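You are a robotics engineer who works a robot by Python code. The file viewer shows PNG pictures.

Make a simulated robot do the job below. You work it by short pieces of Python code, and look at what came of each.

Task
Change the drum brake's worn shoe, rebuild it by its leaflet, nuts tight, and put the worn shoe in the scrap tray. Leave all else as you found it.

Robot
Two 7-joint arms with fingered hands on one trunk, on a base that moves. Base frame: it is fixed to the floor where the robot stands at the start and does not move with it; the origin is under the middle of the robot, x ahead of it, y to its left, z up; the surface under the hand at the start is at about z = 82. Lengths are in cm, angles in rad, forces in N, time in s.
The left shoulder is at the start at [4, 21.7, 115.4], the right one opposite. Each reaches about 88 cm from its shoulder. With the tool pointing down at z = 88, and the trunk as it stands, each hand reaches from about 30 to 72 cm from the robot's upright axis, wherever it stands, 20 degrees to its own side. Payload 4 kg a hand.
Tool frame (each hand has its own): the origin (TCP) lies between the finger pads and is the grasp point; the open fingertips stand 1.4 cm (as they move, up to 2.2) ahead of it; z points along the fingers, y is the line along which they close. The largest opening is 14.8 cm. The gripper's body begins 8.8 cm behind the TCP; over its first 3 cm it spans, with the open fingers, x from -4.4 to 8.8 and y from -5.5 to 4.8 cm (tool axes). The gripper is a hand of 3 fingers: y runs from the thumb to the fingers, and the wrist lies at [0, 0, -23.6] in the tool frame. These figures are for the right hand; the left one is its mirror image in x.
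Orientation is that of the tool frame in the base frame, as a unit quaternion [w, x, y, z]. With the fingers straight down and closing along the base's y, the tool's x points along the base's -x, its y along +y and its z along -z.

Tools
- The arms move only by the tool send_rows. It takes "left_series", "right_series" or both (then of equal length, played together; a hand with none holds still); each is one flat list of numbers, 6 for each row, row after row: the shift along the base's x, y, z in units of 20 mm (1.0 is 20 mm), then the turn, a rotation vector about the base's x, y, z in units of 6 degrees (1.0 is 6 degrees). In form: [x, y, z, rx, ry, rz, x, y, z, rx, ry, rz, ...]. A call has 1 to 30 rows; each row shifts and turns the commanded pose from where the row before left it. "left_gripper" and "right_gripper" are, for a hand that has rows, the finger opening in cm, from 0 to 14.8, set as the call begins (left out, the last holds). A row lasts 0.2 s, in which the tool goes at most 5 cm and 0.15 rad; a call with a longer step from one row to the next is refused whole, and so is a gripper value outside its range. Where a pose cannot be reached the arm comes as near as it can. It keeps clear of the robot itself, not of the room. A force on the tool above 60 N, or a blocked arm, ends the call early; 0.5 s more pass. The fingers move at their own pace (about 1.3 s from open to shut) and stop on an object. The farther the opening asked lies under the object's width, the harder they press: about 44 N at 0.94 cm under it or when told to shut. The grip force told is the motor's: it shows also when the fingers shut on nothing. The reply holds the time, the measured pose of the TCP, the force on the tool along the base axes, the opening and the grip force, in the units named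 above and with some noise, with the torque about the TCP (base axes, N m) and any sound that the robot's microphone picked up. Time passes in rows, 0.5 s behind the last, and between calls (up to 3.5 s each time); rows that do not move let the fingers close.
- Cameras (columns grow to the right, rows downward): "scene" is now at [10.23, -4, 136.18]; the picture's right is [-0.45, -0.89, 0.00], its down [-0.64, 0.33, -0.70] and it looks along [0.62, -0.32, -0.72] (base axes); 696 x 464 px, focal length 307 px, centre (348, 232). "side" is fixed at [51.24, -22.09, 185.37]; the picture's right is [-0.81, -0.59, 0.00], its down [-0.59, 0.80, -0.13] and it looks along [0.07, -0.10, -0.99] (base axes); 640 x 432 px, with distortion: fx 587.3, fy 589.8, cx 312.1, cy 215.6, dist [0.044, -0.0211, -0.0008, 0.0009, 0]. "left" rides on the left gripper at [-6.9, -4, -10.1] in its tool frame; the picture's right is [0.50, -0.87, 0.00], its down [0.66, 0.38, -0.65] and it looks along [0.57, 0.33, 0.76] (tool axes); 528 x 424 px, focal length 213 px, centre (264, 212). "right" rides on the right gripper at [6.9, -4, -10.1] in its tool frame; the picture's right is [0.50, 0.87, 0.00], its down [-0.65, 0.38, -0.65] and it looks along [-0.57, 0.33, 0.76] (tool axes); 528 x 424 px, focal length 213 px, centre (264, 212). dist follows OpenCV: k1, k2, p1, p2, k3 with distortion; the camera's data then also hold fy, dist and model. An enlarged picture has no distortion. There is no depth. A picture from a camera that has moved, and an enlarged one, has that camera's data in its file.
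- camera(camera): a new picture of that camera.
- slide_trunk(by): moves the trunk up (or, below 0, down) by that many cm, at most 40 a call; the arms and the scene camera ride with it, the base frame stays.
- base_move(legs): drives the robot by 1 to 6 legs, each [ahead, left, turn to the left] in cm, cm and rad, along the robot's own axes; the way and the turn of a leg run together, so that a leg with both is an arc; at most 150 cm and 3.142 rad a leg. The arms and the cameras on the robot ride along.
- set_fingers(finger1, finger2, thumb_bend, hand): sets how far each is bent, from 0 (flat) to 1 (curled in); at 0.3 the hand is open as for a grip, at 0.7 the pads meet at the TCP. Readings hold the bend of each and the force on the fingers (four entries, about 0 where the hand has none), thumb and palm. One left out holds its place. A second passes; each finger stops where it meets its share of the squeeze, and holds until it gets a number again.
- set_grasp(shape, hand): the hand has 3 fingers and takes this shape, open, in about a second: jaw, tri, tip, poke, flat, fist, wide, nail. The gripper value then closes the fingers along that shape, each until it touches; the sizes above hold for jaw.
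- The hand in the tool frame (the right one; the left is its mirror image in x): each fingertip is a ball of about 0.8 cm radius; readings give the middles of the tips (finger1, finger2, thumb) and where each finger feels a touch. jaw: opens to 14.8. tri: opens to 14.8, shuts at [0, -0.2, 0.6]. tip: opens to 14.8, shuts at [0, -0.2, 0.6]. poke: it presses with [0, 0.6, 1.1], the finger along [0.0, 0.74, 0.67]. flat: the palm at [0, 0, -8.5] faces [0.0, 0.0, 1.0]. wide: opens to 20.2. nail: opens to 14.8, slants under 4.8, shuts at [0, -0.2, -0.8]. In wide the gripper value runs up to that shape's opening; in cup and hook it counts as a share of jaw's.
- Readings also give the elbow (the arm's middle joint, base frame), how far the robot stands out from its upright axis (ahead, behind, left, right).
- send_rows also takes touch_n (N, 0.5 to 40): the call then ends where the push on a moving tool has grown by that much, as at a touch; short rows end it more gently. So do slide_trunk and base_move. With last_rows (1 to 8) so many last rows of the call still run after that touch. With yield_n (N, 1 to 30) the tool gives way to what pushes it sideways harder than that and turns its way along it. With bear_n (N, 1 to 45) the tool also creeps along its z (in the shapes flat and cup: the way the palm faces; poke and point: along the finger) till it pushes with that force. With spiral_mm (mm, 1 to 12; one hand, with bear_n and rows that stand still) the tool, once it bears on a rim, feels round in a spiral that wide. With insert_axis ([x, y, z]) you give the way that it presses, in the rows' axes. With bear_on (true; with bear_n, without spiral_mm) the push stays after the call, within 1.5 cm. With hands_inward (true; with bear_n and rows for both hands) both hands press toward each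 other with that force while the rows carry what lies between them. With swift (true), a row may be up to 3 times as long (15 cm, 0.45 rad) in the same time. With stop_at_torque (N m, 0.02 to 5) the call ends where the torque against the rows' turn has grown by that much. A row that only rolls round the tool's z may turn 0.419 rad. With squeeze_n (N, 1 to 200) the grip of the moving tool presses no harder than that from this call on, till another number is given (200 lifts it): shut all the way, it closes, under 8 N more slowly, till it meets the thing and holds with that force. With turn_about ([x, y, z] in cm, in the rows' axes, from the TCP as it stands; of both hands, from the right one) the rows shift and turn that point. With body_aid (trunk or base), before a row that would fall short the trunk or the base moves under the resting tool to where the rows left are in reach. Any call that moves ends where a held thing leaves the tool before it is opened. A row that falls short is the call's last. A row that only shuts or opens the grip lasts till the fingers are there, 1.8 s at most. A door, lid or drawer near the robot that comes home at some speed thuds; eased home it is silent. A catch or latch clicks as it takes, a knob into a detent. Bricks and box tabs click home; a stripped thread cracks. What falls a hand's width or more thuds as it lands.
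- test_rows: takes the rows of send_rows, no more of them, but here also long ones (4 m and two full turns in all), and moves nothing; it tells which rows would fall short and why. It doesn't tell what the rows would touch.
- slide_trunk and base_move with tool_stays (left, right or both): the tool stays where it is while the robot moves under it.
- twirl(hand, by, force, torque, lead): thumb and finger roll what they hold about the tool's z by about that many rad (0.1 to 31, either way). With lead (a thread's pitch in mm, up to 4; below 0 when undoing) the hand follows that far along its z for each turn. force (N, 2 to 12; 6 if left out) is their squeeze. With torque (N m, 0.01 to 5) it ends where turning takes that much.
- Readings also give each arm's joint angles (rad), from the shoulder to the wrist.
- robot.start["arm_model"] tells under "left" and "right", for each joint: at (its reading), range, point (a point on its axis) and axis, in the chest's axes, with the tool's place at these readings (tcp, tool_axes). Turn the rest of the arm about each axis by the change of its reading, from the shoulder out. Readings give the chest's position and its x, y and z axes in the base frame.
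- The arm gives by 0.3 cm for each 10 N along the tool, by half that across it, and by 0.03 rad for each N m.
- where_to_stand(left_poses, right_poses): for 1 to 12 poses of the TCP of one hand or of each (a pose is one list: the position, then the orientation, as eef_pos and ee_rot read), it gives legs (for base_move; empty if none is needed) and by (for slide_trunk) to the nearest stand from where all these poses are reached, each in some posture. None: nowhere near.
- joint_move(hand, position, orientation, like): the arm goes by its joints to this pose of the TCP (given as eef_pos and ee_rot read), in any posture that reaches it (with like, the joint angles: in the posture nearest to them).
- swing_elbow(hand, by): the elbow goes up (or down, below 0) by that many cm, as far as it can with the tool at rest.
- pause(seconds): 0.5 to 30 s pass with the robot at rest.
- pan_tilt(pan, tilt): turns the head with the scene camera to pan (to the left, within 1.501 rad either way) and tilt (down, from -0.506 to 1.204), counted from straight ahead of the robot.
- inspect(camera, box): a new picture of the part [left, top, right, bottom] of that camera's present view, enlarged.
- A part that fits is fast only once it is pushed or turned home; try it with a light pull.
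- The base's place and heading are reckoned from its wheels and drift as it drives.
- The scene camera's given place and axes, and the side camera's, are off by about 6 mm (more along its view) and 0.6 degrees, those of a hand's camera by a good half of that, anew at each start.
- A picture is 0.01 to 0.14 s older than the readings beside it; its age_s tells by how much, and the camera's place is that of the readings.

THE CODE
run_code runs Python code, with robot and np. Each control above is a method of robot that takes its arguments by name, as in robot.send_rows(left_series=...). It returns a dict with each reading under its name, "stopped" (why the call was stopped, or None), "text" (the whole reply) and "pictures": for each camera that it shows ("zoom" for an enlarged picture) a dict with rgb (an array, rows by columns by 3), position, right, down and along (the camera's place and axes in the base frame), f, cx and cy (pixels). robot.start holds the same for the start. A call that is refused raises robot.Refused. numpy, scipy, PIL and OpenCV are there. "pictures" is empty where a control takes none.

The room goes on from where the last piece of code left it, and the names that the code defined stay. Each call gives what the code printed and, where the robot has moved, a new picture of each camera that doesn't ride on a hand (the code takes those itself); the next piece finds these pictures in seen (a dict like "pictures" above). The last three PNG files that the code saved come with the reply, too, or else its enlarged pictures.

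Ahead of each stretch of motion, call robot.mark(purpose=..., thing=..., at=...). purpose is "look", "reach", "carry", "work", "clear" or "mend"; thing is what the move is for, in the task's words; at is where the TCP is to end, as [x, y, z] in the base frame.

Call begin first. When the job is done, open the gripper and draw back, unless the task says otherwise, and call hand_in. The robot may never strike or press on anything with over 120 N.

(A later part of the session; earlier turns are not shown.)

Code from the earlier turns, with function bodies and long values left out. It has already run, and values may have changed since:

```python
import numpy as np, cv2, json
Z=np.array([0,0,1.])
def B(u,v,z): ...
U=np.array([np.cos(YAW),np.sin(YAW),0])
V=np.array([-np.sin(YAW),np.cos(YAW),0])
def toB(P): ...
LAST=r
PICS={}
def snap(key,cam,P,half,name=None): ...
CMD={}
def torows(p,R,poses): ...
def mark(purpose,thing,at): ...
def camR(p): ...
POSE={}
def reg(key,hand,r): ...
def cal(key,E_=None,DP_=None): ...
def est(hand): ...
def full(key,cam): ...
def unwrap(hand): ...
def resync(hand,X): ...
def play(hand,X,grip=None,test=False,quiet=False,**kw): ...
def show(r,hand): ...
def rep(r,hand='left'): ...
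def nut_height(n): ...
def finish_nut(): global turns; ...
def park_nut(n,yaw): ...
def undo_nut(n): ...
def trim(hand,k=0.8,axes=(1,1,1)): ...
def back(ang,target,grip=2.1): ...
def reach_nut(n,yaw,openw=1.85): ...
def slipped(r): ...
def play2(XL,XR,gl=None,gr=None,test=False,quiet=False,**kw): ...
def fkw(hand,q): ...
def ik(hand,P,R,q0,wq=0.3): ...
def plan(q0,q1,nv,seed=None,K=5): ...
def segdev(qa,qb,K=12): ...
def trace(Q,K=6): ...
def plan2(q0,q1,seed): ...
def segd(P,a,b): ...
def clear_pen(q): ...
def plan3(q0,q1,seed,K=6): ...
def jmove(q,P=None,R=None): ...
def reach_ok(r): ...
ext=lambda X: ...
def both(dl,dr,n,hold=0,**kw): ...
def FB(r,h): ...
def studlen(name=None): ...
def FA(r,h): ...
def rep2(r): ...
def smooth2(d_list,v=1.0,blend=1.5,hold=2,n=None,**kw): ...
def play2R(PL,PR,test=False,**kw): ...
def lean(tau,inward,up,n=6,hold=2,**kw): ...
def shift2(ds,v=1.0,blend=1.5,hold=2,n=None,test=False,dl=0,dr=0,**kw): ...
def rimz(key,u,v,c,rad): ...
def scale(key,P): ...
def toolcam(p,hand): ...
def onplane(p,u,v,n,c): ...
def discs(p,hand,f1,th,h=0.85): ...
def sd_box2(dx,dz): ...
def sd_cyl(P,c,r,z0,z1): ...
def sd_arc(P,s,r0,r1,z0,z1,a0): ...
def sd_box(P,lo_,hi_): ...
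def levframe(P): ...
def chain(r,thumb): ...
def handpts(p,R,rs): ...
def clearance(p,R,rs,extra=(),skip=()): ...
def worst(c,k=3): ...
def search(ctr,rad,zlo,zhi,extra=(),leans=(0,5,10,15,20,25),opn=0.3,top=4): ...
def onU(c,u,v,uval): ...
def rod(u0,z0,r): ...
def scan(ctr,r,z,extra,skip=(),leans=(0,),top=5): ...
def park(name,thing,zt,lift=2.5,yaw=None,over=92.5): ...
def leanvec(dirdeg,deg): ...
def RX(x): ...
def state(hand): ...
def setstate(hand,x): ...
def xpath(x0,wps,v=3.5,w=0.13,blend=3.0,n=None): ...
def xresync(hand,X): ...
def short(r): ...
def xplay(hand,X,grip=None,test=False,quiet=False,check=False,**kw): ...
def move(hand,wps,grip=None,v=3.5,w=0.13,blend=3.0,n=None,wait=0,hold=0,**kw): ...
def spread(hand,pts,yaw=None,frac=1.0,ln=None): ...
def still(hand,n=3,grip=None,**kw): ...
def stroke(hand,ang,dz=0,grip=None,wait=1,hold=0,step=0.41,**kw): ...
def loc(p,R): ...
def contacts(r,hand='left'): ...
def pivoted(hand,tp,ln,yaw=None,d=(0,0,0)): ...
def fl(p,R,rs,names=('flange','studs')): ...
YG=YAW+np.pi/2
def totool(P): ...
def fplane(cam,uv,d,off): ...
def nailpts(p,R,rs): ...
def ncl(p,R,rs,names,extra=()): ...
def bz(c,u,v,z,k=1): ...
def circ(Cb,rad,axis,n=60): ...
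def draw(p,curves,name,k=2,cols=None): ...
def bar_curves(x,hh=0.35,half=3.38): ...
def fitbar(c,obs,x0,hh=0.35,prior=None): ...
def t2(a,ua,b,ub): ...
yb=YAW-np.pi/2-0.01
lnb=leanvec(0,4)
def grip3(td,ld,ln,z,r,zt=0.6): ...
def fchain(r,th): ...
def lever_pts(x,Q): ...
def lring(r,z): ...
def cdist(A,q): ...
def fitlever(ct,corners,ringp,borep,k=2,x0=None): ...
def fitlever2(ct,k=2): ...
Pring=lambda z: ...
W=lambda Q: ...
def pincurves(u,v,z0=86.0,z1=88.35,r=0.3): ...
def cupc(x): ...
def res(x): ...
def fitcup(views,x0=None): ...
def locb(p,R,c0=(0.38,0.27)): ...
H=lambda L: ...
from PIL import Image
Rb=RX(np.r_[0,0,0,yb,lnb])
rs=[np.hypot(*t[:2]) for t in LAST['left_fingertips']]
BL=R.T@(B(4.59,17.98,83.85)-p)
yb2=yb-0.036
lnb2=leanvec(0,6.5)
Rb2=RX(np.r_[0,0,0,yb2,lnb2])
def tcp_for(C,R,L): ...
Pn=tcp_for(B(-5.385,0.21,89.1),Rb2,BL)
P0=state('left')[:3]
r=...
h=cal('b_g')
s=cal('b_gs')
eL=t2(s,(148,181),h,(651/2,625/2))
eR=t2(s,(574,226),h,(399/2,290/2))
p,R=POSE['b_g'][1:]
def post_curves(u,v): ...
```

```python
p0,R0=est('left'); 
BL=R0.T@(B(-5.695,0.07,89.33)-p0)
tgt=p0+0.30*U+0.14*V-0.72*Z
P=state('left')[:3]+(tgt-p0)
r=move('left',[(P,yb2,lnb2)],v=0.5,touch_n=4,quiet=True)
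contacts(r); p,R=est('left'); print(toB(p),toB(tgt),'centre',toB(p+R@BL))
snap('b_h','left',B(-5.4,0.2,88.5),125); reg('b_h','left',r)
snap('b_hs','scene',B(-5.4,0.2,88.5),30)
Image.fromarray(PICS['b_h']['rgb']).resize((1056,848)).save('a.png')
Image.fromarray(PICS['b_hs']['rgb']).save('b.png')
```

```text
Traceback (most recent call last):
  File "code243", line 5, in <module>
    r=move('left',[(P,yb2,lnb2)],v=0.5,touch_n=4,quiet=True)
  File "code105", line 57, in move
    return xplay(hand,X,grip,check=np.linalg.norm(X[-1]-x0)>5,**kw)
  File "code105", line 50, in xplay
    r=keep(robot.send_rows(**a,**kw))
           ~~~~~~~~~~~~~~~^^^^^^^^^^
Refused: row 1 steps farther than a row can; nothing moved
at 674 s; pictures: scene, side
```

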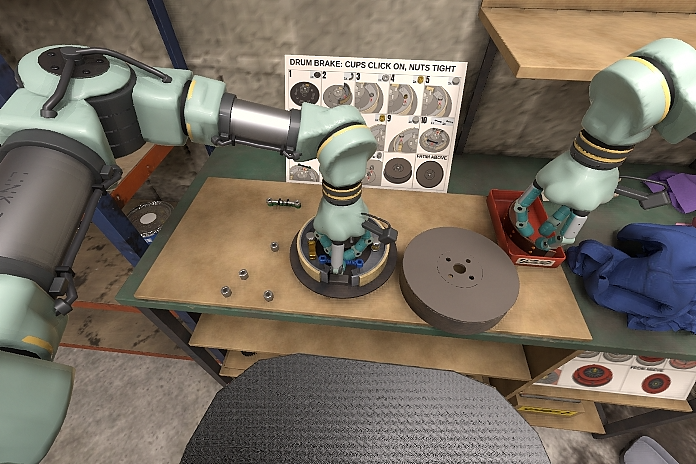

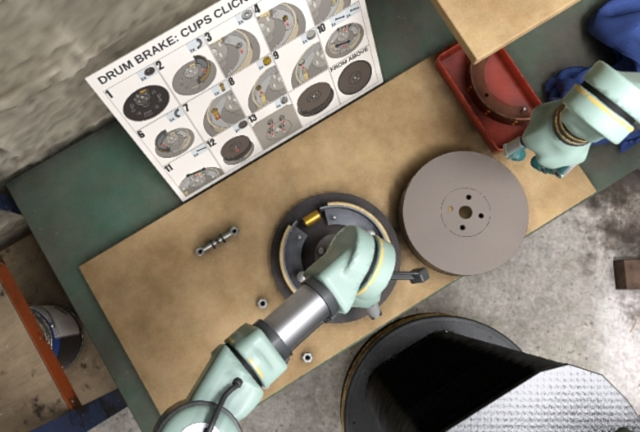

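```python
print(state('left'),CMD['left'],P,yb2,lnb2)
X=xpath(state('left'),[(P,yb2,lnb2)],0.5); print(np.array(X))
print(np.array(torows(*CMD['left'],[(x[:3],RX(x)) for x in X])).reshape(-1,6))
print(R0)
```

```text
[ 46.702 -26.749  88.773  -2.004   0.043   0.105] (array([ 46.702, -26.749,  88.773]), array([[ 0.419,  0.902, -0.105],
       [ 0.908, -0.417,  0.043],
       [-0.005, -0.113, -0.994]])) [ 47.033 -26.732  88.053] -2.0037963267948964 [0.043 0.105]
[[ 46.834 -26.742  88.485  -2.004   0.043   0.105]
 [ 46.967 -26.736  88.197  -2.004   0.043   0.105]
 [ 47.033 -26.732  88.053  -2.004   0.043   0.105]]
[[  0.066   0.003  -0.144  -0.716   1.02  -19.025]
 [  0.066   0.003  -0.144   0.      0.      0.   ]
 [  0.033   0.002  -0.072   0.      0.      0.   ]]
[[ 0.411  0.906 -0.105]
 [ 0.912 -0.408  0.045]
 [-0.002 -0.115 -0.993]]
at 674 s; pictures: none, as the robot has not moved
```

```python
R0=np.diag([-1.,1.,-1.])
err=np.abs(RX(state('left'))-CMD['left'][1]).max(); err2=np.abs(RX(state('right'))-CMD['right'][1]).max(); print(err,err2); assert err<1e-6
# which globals do my helpers rely on?
import types
used=set()
def _names(co):
    out=set(co.co_names)
    for k in co.co_consts:
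        if isinstance(k,types.CodeType): out|=_names(k)
    return out
for n_,f_ in list(globals().items()):
    if isinstance(f_,types.FunctionType) and f_.__globals__ is globals(): used|=_names(f_.__code__)
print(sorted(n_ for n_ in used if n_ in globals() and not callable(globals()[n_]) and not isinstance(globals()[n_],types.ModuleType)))
r=move('left',[(P,yb2,lnb2)],v=0.5,touch_n=4,quiet=True)
contacts(r); p,R=est('left'); print(toB(p),toB(tgt),'centre',toB(p+R@BL))
snap('b_h','left',B(-5.4,0.2,88.5),125); reg('b_h','left',r)
snap('b_hs','scene',B(-5.4,0.2,88.5),30)
Image.fromarray(PICS['b_h']['rgb']).resize((1056,848)).save('a.png')
Image.fromarray(PICS['b_hs']['rgb']).save('b.png')
```

```text
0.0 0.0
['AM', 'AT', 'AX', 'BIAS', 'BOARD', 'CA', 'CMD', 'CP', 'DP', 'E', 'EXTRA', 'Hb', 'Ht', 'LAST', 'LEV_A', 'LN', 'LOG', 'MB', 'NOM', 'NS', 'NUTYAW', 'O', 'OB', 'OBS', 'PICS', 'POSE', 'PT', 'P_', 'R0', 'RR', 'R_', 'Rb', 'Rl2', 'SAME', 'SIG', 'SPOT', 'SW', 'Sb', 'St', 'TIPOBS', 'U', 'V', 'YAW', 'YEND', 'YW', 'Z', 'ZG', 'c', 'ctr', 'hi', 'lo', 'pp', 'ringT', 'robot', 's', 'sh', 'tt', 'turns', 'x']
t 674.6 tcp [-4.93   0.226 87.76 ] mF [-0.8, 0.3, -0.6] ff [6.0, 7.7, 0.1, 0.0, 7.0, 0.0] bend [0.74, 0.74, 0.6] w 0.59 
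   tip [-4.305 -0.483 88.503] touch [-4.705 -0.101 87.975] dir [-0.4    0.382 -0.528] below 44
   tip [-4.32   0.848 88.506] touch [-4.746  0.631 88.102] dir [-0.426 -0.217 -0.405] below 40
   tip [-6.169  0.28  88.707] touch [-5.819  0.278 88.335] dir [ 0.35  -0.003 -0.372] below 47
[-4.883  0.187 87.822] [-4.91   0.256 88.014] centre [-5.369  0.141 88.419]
at 675 s; pictures: scene, side, a.png, b.png
```

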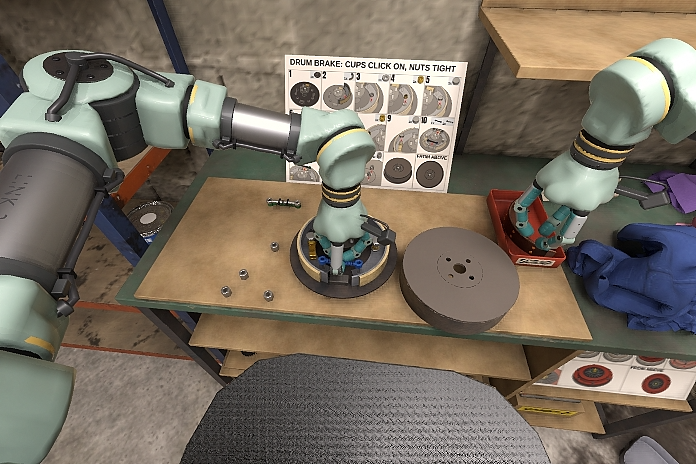

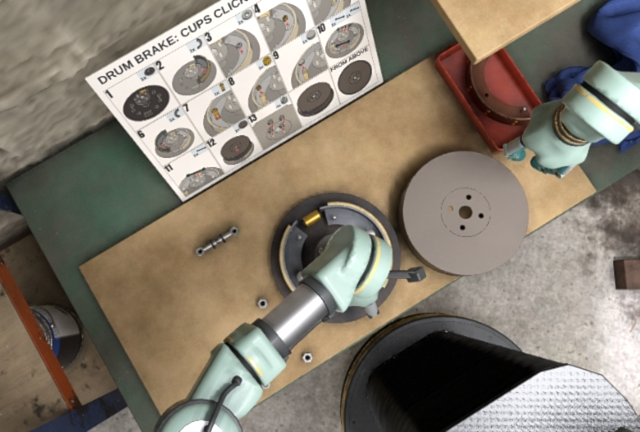

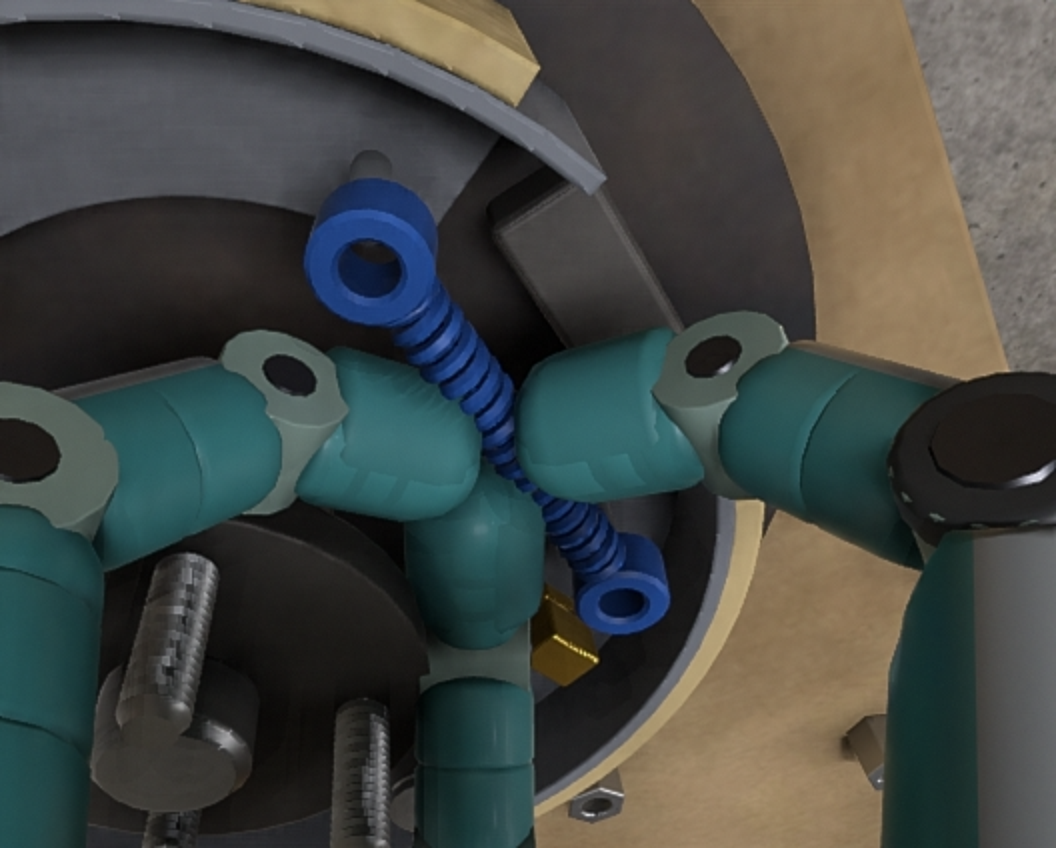

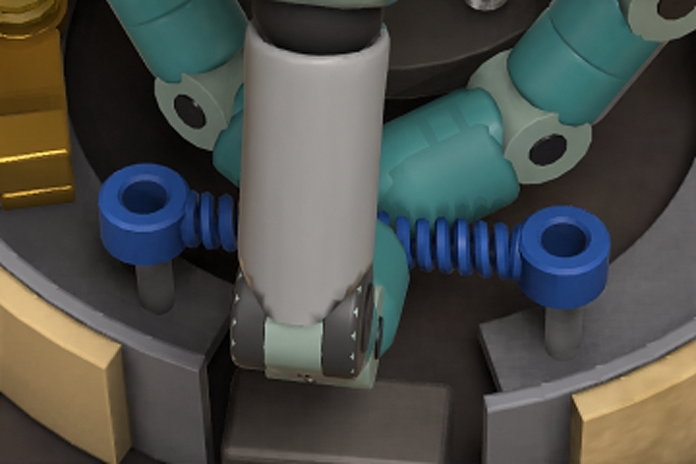

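```python
hc=cal('b_h'); sc=cal('b_hs')
eL=t2(sc,(144,193),hc,(620/2,600/2)); eR=t2(sc,(563,236),hc,(369/2,267/2)); print(eL,eR)
for n_,f_ in list(globals().items()):
    if isinstance(f_,types.FunctionType) and f_.__globals__ is globals() and _names(f_.__code__)&{'Rb','c','s','x'}: print(n_,_names(f_.__code__)&{'Rb','c','s','x'})
```

```text
(array([-5.2 ,  3.64, 88.82]), [0.06, 0.06]) (array([-5.39, -3.16, 88.89]), [0.03, 0.03])
bundle {'x'}
ik {'x'}
plan {'x'}
res {'s', 'c'}
plan2 {'x'}
plan3 {'x'}
search {'Rb'}
scan {'Rb'}
fitbar {'x'}
grip3 {'Rb'}
fitlever {'x'}
fitlever2 {'x'}
fitcup {'x'}
at 675 s; pictures: none, as the robot has not moved
```

```python
P=state('left')[:3]
mark('carry','blue spring',P-0.1*U-2.0*Z)
r=move('left',[(P-0.1*U-0.1*Z,yb2,lnb2),(P-0.1*U-0.9*Z,yb2,lnb2),(P-0.1*U+0.1*V-1.75*Z,yb2,lnb2)],v=[0.15,0.35,0.35],touch_n=3,quiet=True)
contacts(r); p,R=est('left'); print(toB(p),'centre',toB(p+R@BL), toB(state('left')[:3]))
snap('b_i','left',B(-5.4,0.2,87),125); reg('b_i','left',r)
snap('b_is','scene',B(-5.4,0.2,87.5),30)
Image.fromarray(PICS['b_i']['rgb']).resize((1056,848)).save('a.png')
Image.fromarray(PICS['b_is']['rgb']).save('b.png')
```

```text
t 675.9 tcp [-4.929  0.118 87.75 ] mF [0.8, -0.1, -0.8] ff [6.3, 7.5, 0.1, 0.1, 6.4, 0.0] bend [0.74, 0.74, 0.6] w 0.59 stopped in row 4 (left hand): the force on the tool changed by as much as was asked; the commanded pose now lies on the row's line, as far along as the tool got
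   tip [-4.306 -0.595 88.491] touch [-4.717 -0.17  88.107] dir [-0.411  0.425 -0.384] below 33
   tip [-4.317  0.736 88.498] touch [-4.73   0.421 88.071] dir [-0.413 -0.315 -0.427] below 39
   tip [-6.168  0.174 88.698] touch [-5.748  0.148 88.327] dir [ 0.42  -0.025 -0.37 ] below 41
[-4.95   0.152 87.808] centre [-5.436  0.105 88.405] [-4.961  0.359 87.803]
at 676 s; pictures: scene, side, a.png, b.png
```

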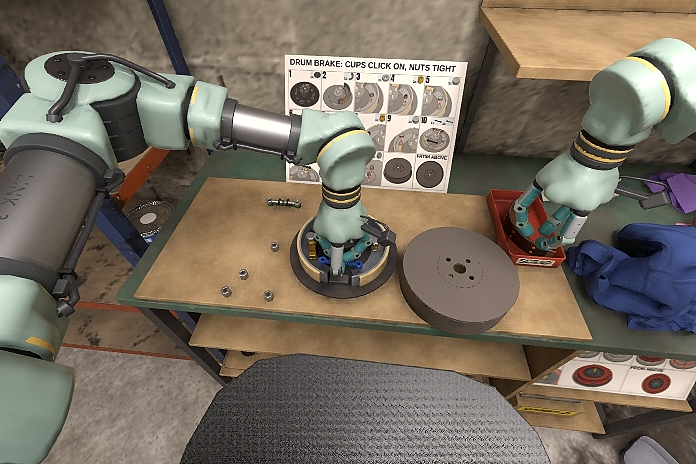

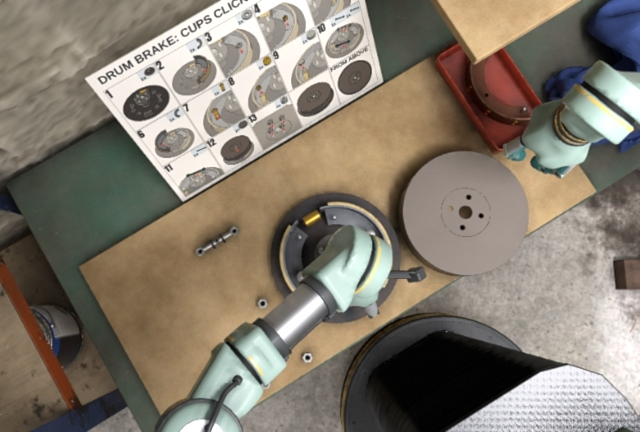

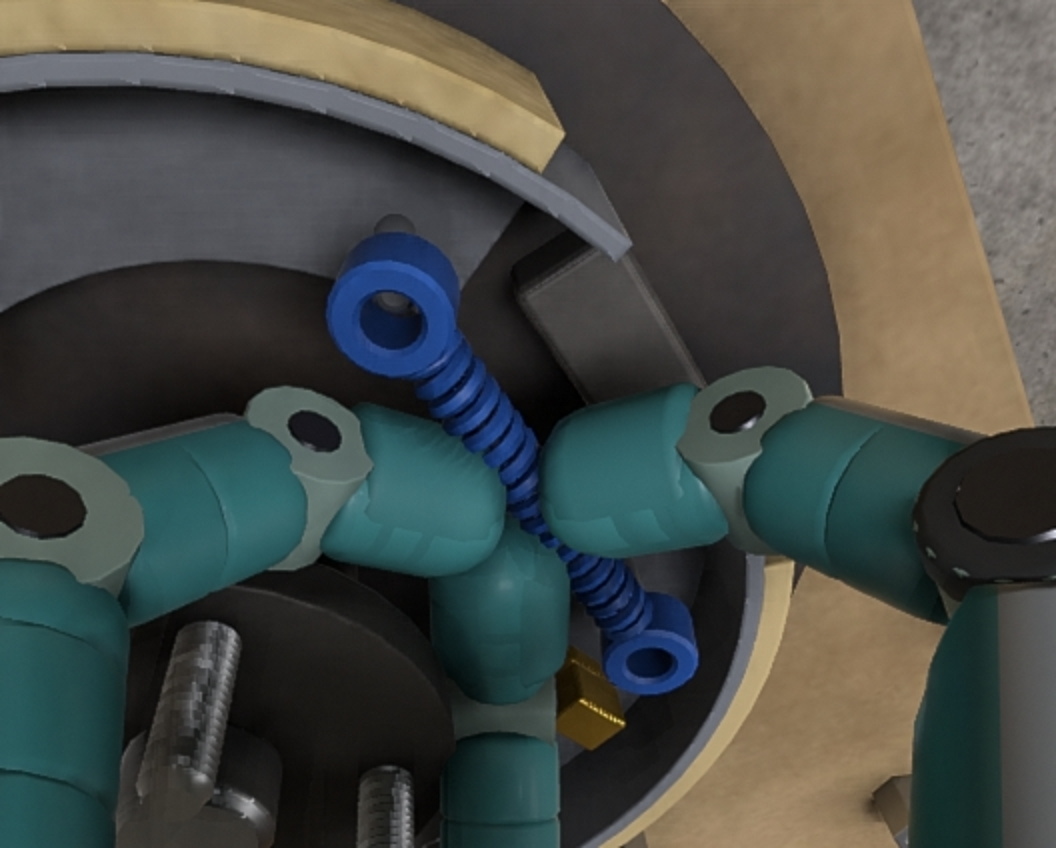

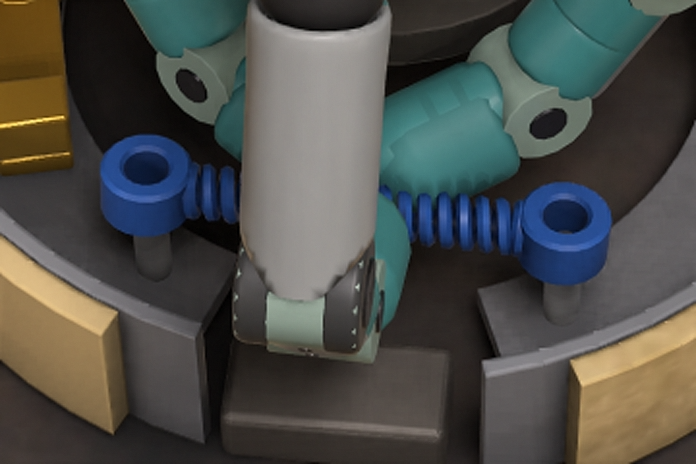

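```python
hc=cal('b_i'); sc=cal('b_is')
eL=t2(sc,(146,165),hc,(650/2,662/2)); eR=t2(sc,(566,212),hc,(391/2,318/2)); print(eL,eR)
print('post R top',t2(sc,(566,222),hc,(394/2,300/2)), bz(hc,394,298,87.95,2))
print('bases',bz(sc,152,268,86.0),bz(sc,561,312,86.0))
sc2=cal('b_is'); 
snap('b_is2','scene',B(-5.3,3.6,88),12); Image.fromarray(PICS['b_is2']['rgb']).save('b.png')
snap('b_is3','scene',B(-5.5,-3.2,88),12); Image.fromarray(PICS['b_is3']['rgb']).save('c.png')
snap('b_i2','left',B(-5.3,3.6,88),45); reg('b_i2','left',LAST); Image.fromarray(PICS['b_i2']['rgb']).save('a.png')
print(LAST['text'])
```

```text
(array([-5.34,  3.6 , 88.94]), [0.0, 0.0]) (array([-5.41, -3.2 , 88.66]), [0.01, 0.01])
post R top (array([-5.48, -3.24, 88.43]), [0.05, 0.05]) [-5.39 -3.13 87.95]
bases [-5.33  3.69 86.  ] [-5.53 -3.18 86.  ]
time_s: 675.9
left_eef_pos: [46.88, -26.93, 87.75]
left_ee_rot: [-0.048, 0.839, 0.542, -0.031]
left_force: [0.8, -0.1, -0.8]
left_wrist_torque: [0.02, 0.01, -0.02]
left_grip_width: 0.59
left_gripper_force: 6.1
left_shape: nail
left_bend: [0.74, 0.74, 0.6]
left_finger forces: [6.3, 7.5, 0.1, 0.1, 6.4, 0.0]
left_fingertips: [[-0.69, 0.56, -0.81], [0.64, 0.5, -0.81], [0.01, -1.34, -0.8]]
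left_touch: [[-0.28, 0.18, -0.38], [0.31, 0.15, -0.34], [0.0, -0.88, -0.48]]
left_joint angles: [1.712, 0.367, -1.894, 1.785, -1.838, 1.55, -2.269]
left_elbow: [51.59, -1.07, 119.39]
right_eef_pos: [37.11, -58.57, 96.94]
right_ee_rot: [-0.001, -0.114, 0.993, -0.002]
right_force: [-0.1, 0.0, -0.1]
right_wrist_torque: [0.04, 0.01, -0.01]
right_grip_width: 1.28
right_gripper_force: 0.1
right_shape: jaw
right_bend: [0.66, 0.66, 0.67]
right_finger forces: [0.0, 0.1, 0.0, 0.0, 0.1, 0.0]
right_fingertips: [[1.31, 0.73, 0.68], [-1.26, 0.83, 0.54], [-0.03, -1.51, 0.61]]
right_joint angles: [1.707, 0.878, -1.585, 1.855, -2.131, 2.004, 1.26]
right_elbow: [12.06, -71.31, 118.66]
left joints allow a turn about the tool's z of: [0.698, -5.76]
trunk travel left (down, up): [-32.3, 18.2]
robot x, y, heading: [3.11, -15.69, -0.402]
stands out: [53.6, 27.6, 38.6, 54.7]
chest position: [3.82, -15.85, 115.18]
chest axes: [[0.922, -0.3872, -0.0047], [0.3872, 0.922, 0.0009], [0.004, -0.0027, 1.0]]
head pan, tilt: [0.12, 0.848]
stopped in row 4 (left hand): the force on the tool changed by as much as was asked; the commanded pose now lies on the row's line, as far along as the tool got
at 676 s; pictures: b.png, c.png, a.png
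```

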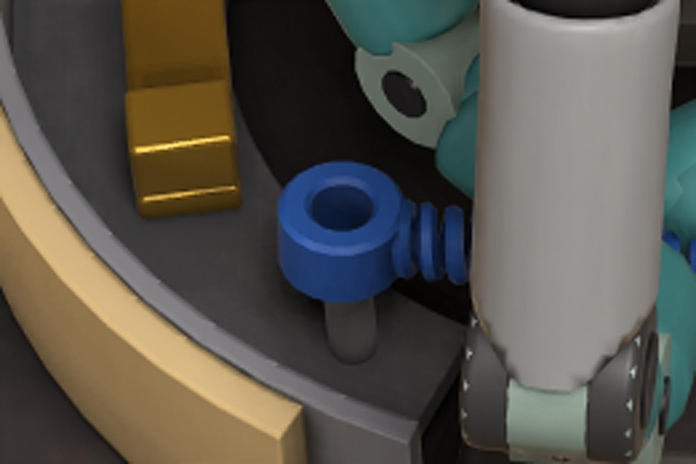

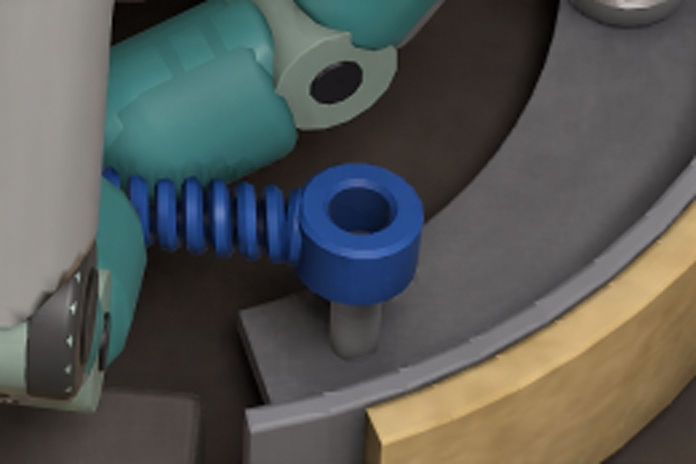

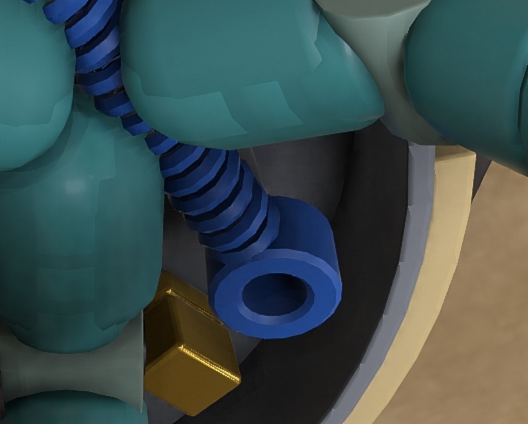

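```python
P=state('left')[:3]; yb3=yb2-0.012
r=move('left',[(P+0.08*U+0.05*Z,yb3,lnb2),(P+0.08*U-0.7*Z,yb3,lnb2),(P+0.02*U+0.1*V-1.6*Z,yb3,lnb2)],v=[0.08,0.3,0.35],touch_n=3.5,quiet=True)
contacts(r); p,R=est('left'); print(toB(p),'centre',toB(p+R@BL), toB(state('left')[:3]))
snap('b_j','left',B(-5.4,0.2,87),125); reg('b_j','left',r)
snap('b_js','scene',B(-5.4,0.2,87.5),30)
Image.fromarray(PICS['b_j']['rgb']).resize((1056,848)).save('a.png')
Image.fromarray(PICS['b_js']['rgb']).save('b.png')
```

```text
t 678.2 tcp [-4.862  0.297 86.27 ] mF [1.2, -0.4, 0.6] ff [7.2, 8.3, 0.0, 0.0, 6.8, 0.1] bend [0.74, 0.74, 0.6] w 0.58 
   tip [-4.244 -0.422 87.009] touch [-4.596  0.005 86.59 ] dir [-0.352  0.427 -0.42 ] below 37
   tip [-4.243  0.909 87.017] touch [-4.699  0.63  86.495] dir [-0.457 -0.279 -0.522] below 44
   tip [-6.098  0.363 87.22 ] touch [-5.7    0.495 86.872] dir [ 0.399  0.132 -0.348] below 40
[-4.913  0.365 86.223] centre [-5.399  0.323 86.82 ] [-4.941  0.459 86.203]
at 678 s; pictures: scene, side, a.png, b.png
```

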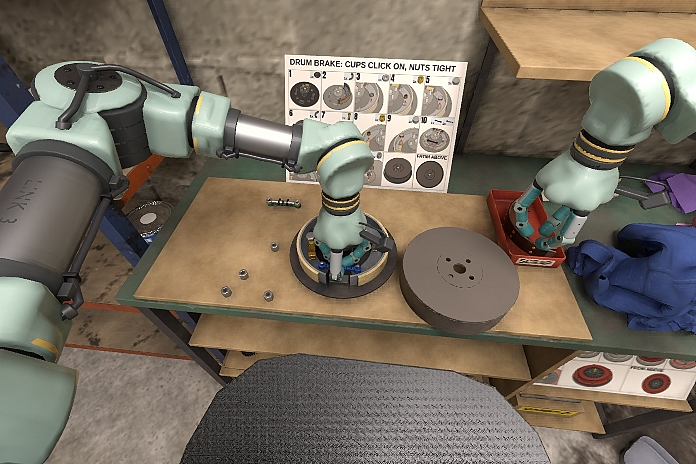

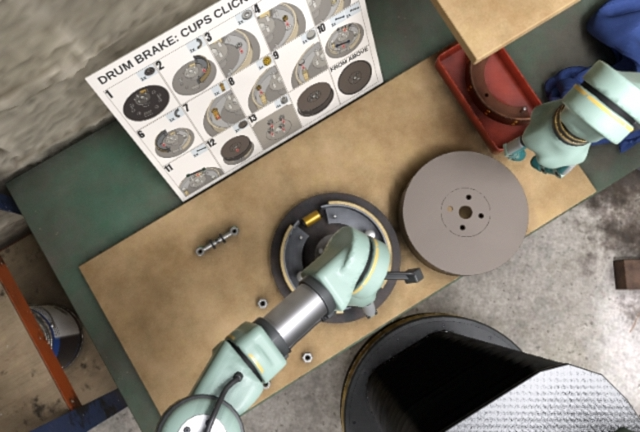

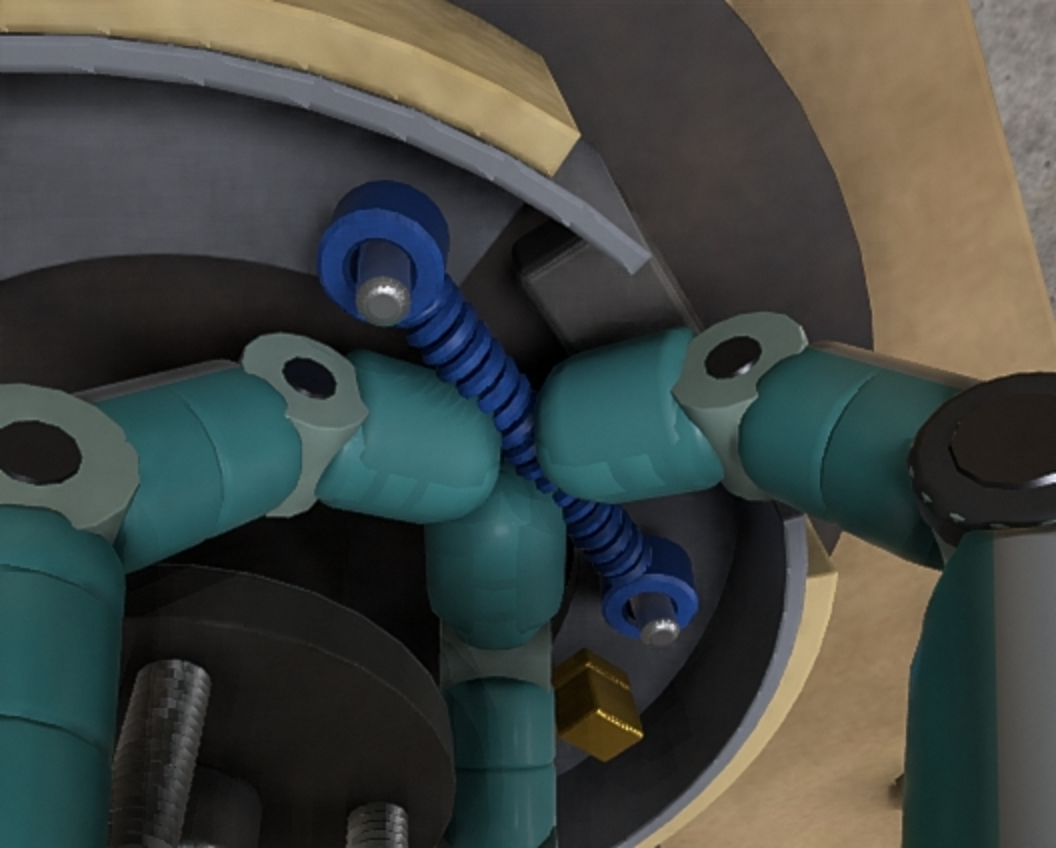

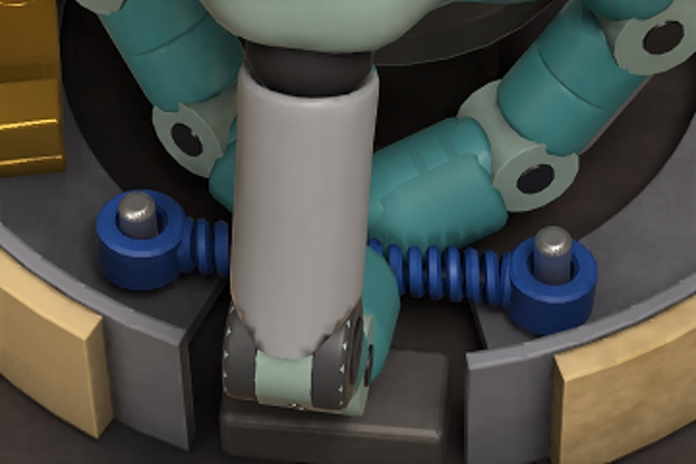

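```python
hc=cal('b_j'); sc=cal('b_js')
print('NL',t2(sc,(137,204),hc,(660/2,633/2)),bz(sc,137,204,87.95),'NR',t2(sc,(553,238),hc,(383/2,300/2)),bz(sc,553,238,87.95))
P=state('left')[:3]
mark('work','blue spring',P-0.6*Z)
r=move('left',[(P-0.03*U-0.05*V-0.8*Z,yb3,leanvec(0,4.5))],v=0.2,touch_n=3.5,quiet=True)
contacts(r); p,R=est('left'); print(toB(p),'centre',toB(p+R@BL), toB(state('left')[:3]))
snap('b_k','left',B(-5.4,0.2,86.5),125); reg('b_k','left',r)
snap('b_ks','scene',B(-5.4,0.2,87.5),30)
Image.fromarray(PICS['b_k']['rgb']).resize((1056,848)).save('a.png')
Image.fromarray(PICS['b_ks']['rgb']).save('b.png')
```

```text
NL (array([-5.39,  3.8 , 87.94]), [0.02, 0.02]) [-5.42  3.79 87.95] NR (array([-5.37, -2.99, 87.91]), [0.02, 0.02]) [-5.42 -3.01 87.95]
t 679.9 tcp [-4.885  0.169 85.75 ] mF [0.4, -0.4, 0.0] ff [6.9, 8.5, 0.0, 0.0, 7.4, 0.1] bend [0.74, 0.74, 0.6] w 0.57 stopped in row 6 (left hand): the force on the tool changed by as much as was asked; the commanded pose now lies on the row's line, as far along as the tool got
   tip [-4.285 -0.545 86.509] touch [-4.727 -0.127 86.087] dir [-0.442  0.418 -0.422] below 35
   tip [-4.286  0.786 86.509] touch [-4.715  0.493 86.026] dir [-0.429 -0.293 -0.483] below 43
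   tip [-6.145  0.238 86.668] touch [-5.721  0.268 86.348] dir [ 0.425  0.03  -0.32 ] below 37
[-4.951  0.285 85.803] centre [-5.451  0.245 86.387] [-4.957  0.433 85.785]
at 680 s; pictures: scene, side, a.png, b.png
```

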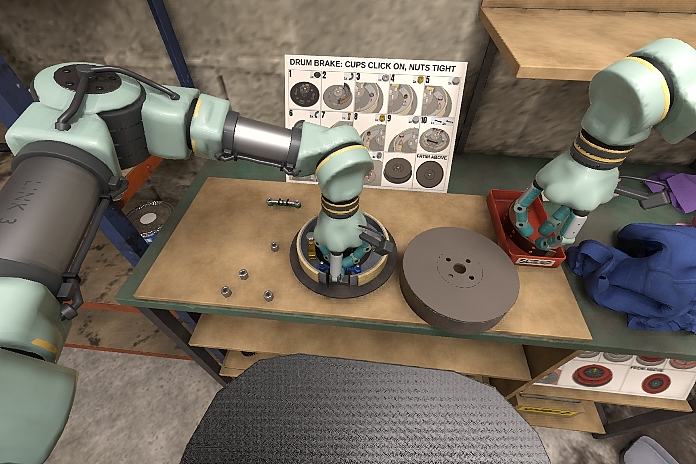

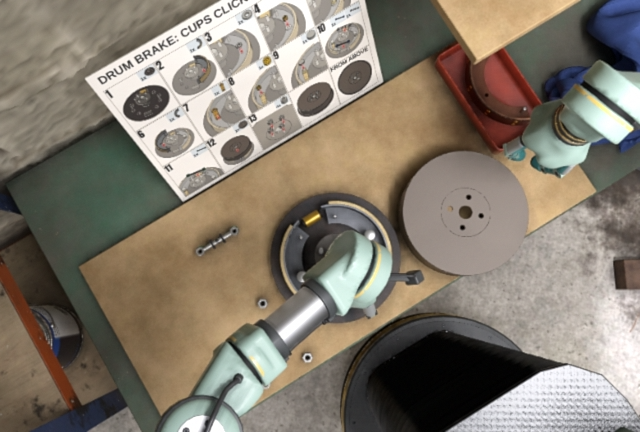

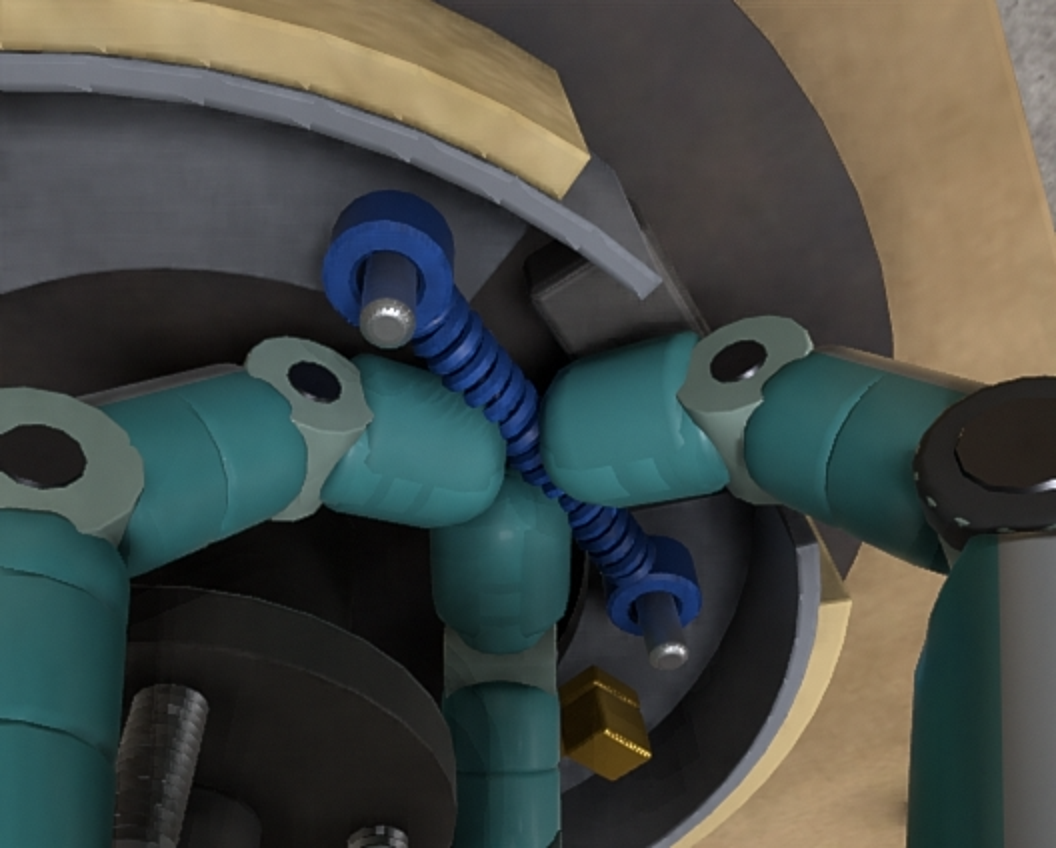

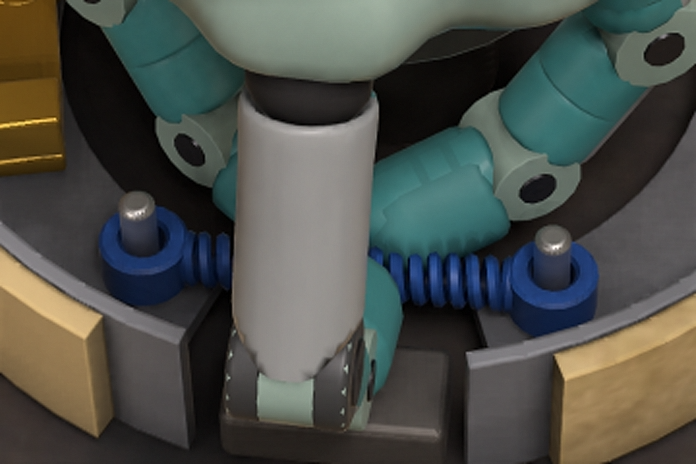

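```python
snap('s_sc','scene',B(13,16.3,84.5),24); snap('s_sd','side',B(13,16.3,84.5),53)
Image.fromarray(PICS['s_sc']['rgb']).resize((1392,928),Image.LANCZOS).save('a.png')
Image.fromarray(PICS['s_sd']['rgb']).resize((1280,870),Image.LANCZOS).save('b.png')
Rq=RX(state('left'))
for u_,z_ in [(-4.95,85.8),(-4.95,86.6),(-5.2,87.2),(-5.45,88),(-5.5,89),(-5.5,90),(-5.5,91)]:
    print(u_,z_,ncl(B(u_,0.3,z_),Rq,[1.9]*3,['flange','studs','anchor','posts','rimL','rimR'])[0])
print(YG,yb)
```

```text
-4.95 85.8 [('flange', [1.0, 0.76, 3.66]), ('studs', [1.16, 1.04, 5.17]), ('anchor', [1.73, 1.9, 0.28]), ('posts', [1.07, 1.16, 2.48]), ('rimL', [4.61, 2.86, 1.1]), ('rimR', [2.46, 4.71, 1.67])]
-4.95 86.6 [('flange', [0.78, 0.52, 3.24]), ('studs', [1.43, 1.31, 4.81]), ('anchor', [2.12, 2.27, 1.08]), ('posts', [1.07, 1.16, 2.48]), ('rimL', [4.61, 3.1, 1.12]), ('rimR', [2.69, 4.71, 1.67])]
-5.2 87.2 [('flange', [0.79, 0.53, 3.24]), ('studs', [1.44, 1.22, 4.83]), ('anchor', [2.34, 2.46, 1.68]), ('posts', [0.92, 1.0, 2.62]), ('rimL', [4.44, 2.98, 1.23]), ('rimR', [2.64, 4.54, 1.7])]
-5.45 88 [('flange', [0.73, 0.52, 3.32]), ('studs', [1.43, 1.17, 4.89]), ('anchor', [2.84, 2.93, 2.48]), ('posts', [1.13, 1.16, 2.91]), ('rimL', [4.34, 2.85, 1.51]), ('rimR', [2.58, 4.44, 1.86])]
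-5.5 89 [('flange', [0.75, 0.54, 3.35]), ('studs', [1.43, 1.15, 4.88]), ('anchor', [3.71, 3.77, 3.48]), ('posts', [1.85, 1.84, 3.36]), ('rimL', [4.57, 3.17, 2.09]), ('rimR', [2.92, 4.67, 2.38])]
-5.5 90 [('flange', [1.02, 0.87, 3.45]), ('studs', [1.43, 1.15, 4.88]), ('anchor', [4.64, 4.69, 4.48]), ('posts', [2.7, 2.68, 3.96]), ('rimL', [5.0, 3.73, 2.86]), ('rimR', [3.52, 5.08, 3.09])]
-5.5 91 [('flange', [1.62, 1.52, 3.78]), ('studs', [1.43, 1.15, 4.88]), ('anchor', [5.59, 5.63, 5.48]), ('posts', [3.6, 3.57, 4.68]), ('rimL', [5.56, 4.42, 3.72]), ('rimR', [4.24, 5.63, 3.91])]
1.1837963267948965 -1.9677963267948966
at 680 s; pictures: a.png, b.png
```

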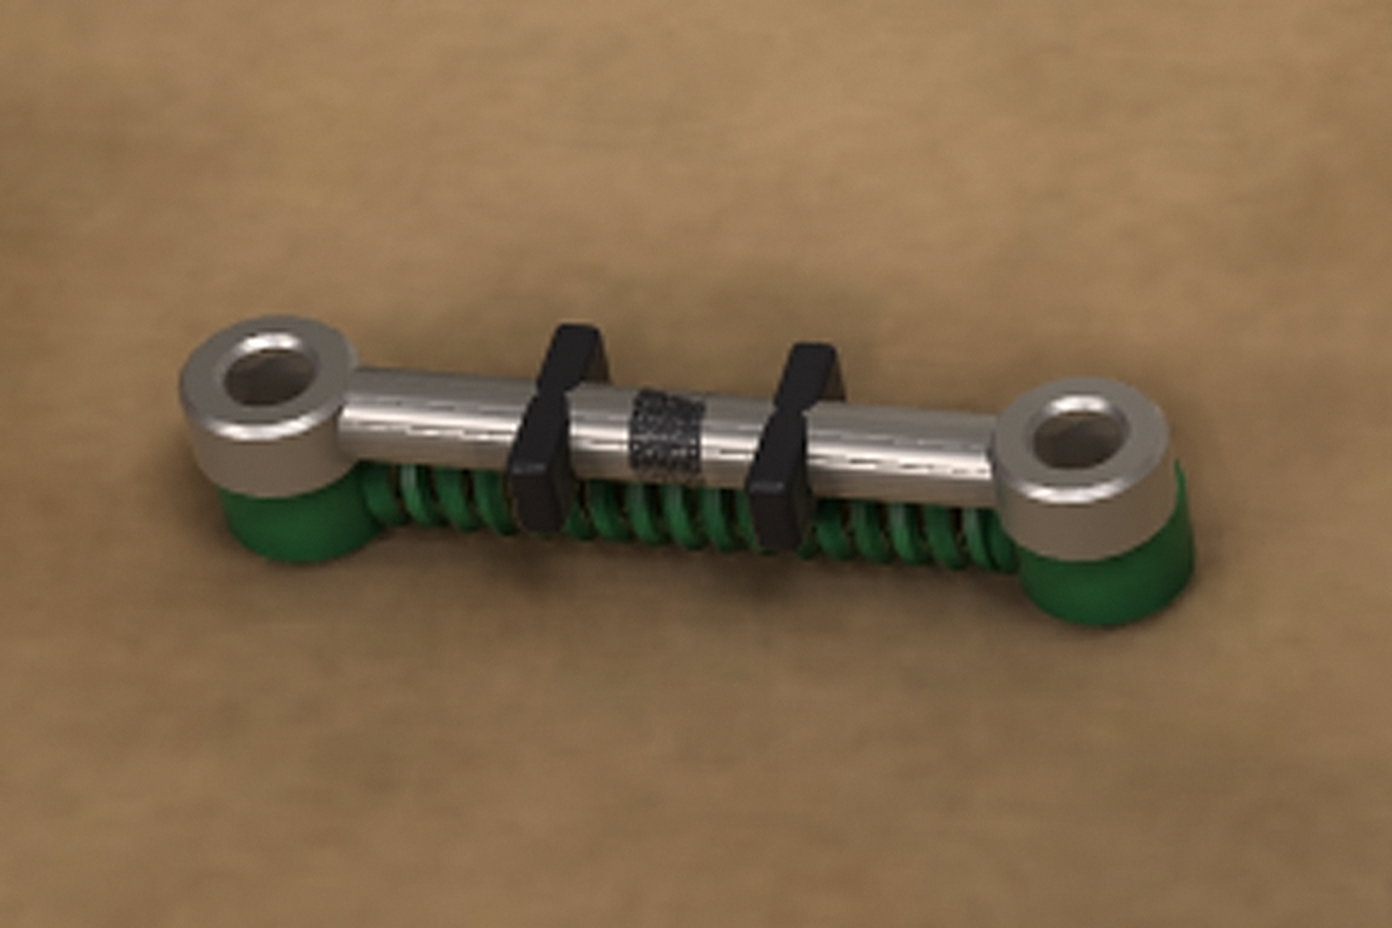

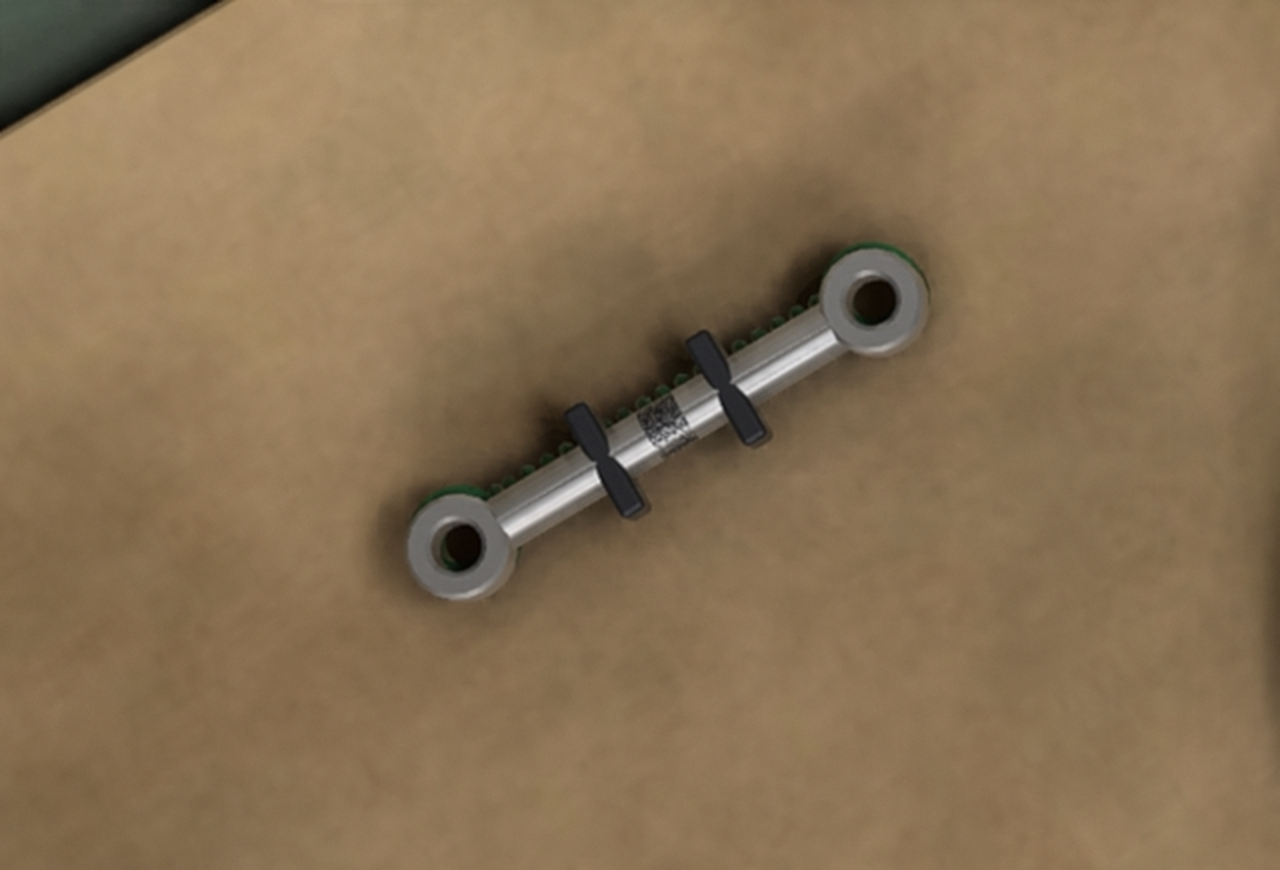

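```python
sc=cal('s_sc'); sd=cal('s_sd')
def T(a,b): return t2(sc,(a[0]/2-.25,a[1]/2-.25),sd,(b[0]/2-.25,b[1]/2-.25))
for n_,a,b in [('eyeL',(270,370),(459,545)),('eyeR',(1081,433),(873,300)),('ribL near',(530,466),(634,513)),('ribR near',(772,485),(756,440)),('ribL far',(579,326),(576,407)),('ribR far',(814,345),(698,334))]: print(n_,T(a,b))
```

```text
eyeL (array([13.26, 19.57, 85.43]), [0.05, 0.05])
eyeR (array([13.21, 12.81, 85.38]), [0.02, 0.02])
ribL near (array([12.38, 17.21, 85.39]), [0.01, 0.01])
ribR near (array([12.38, 15.21, 85.36]), [0.0, 0.0])
ribL far (array([14.09, 17.19, 85.38]), [0.05, 0.05])
ribR far (array([14.09, 15.21, 85.35]), [0.06, 0.06])
at 680 s; pictures: none, as the robot has not moved
```

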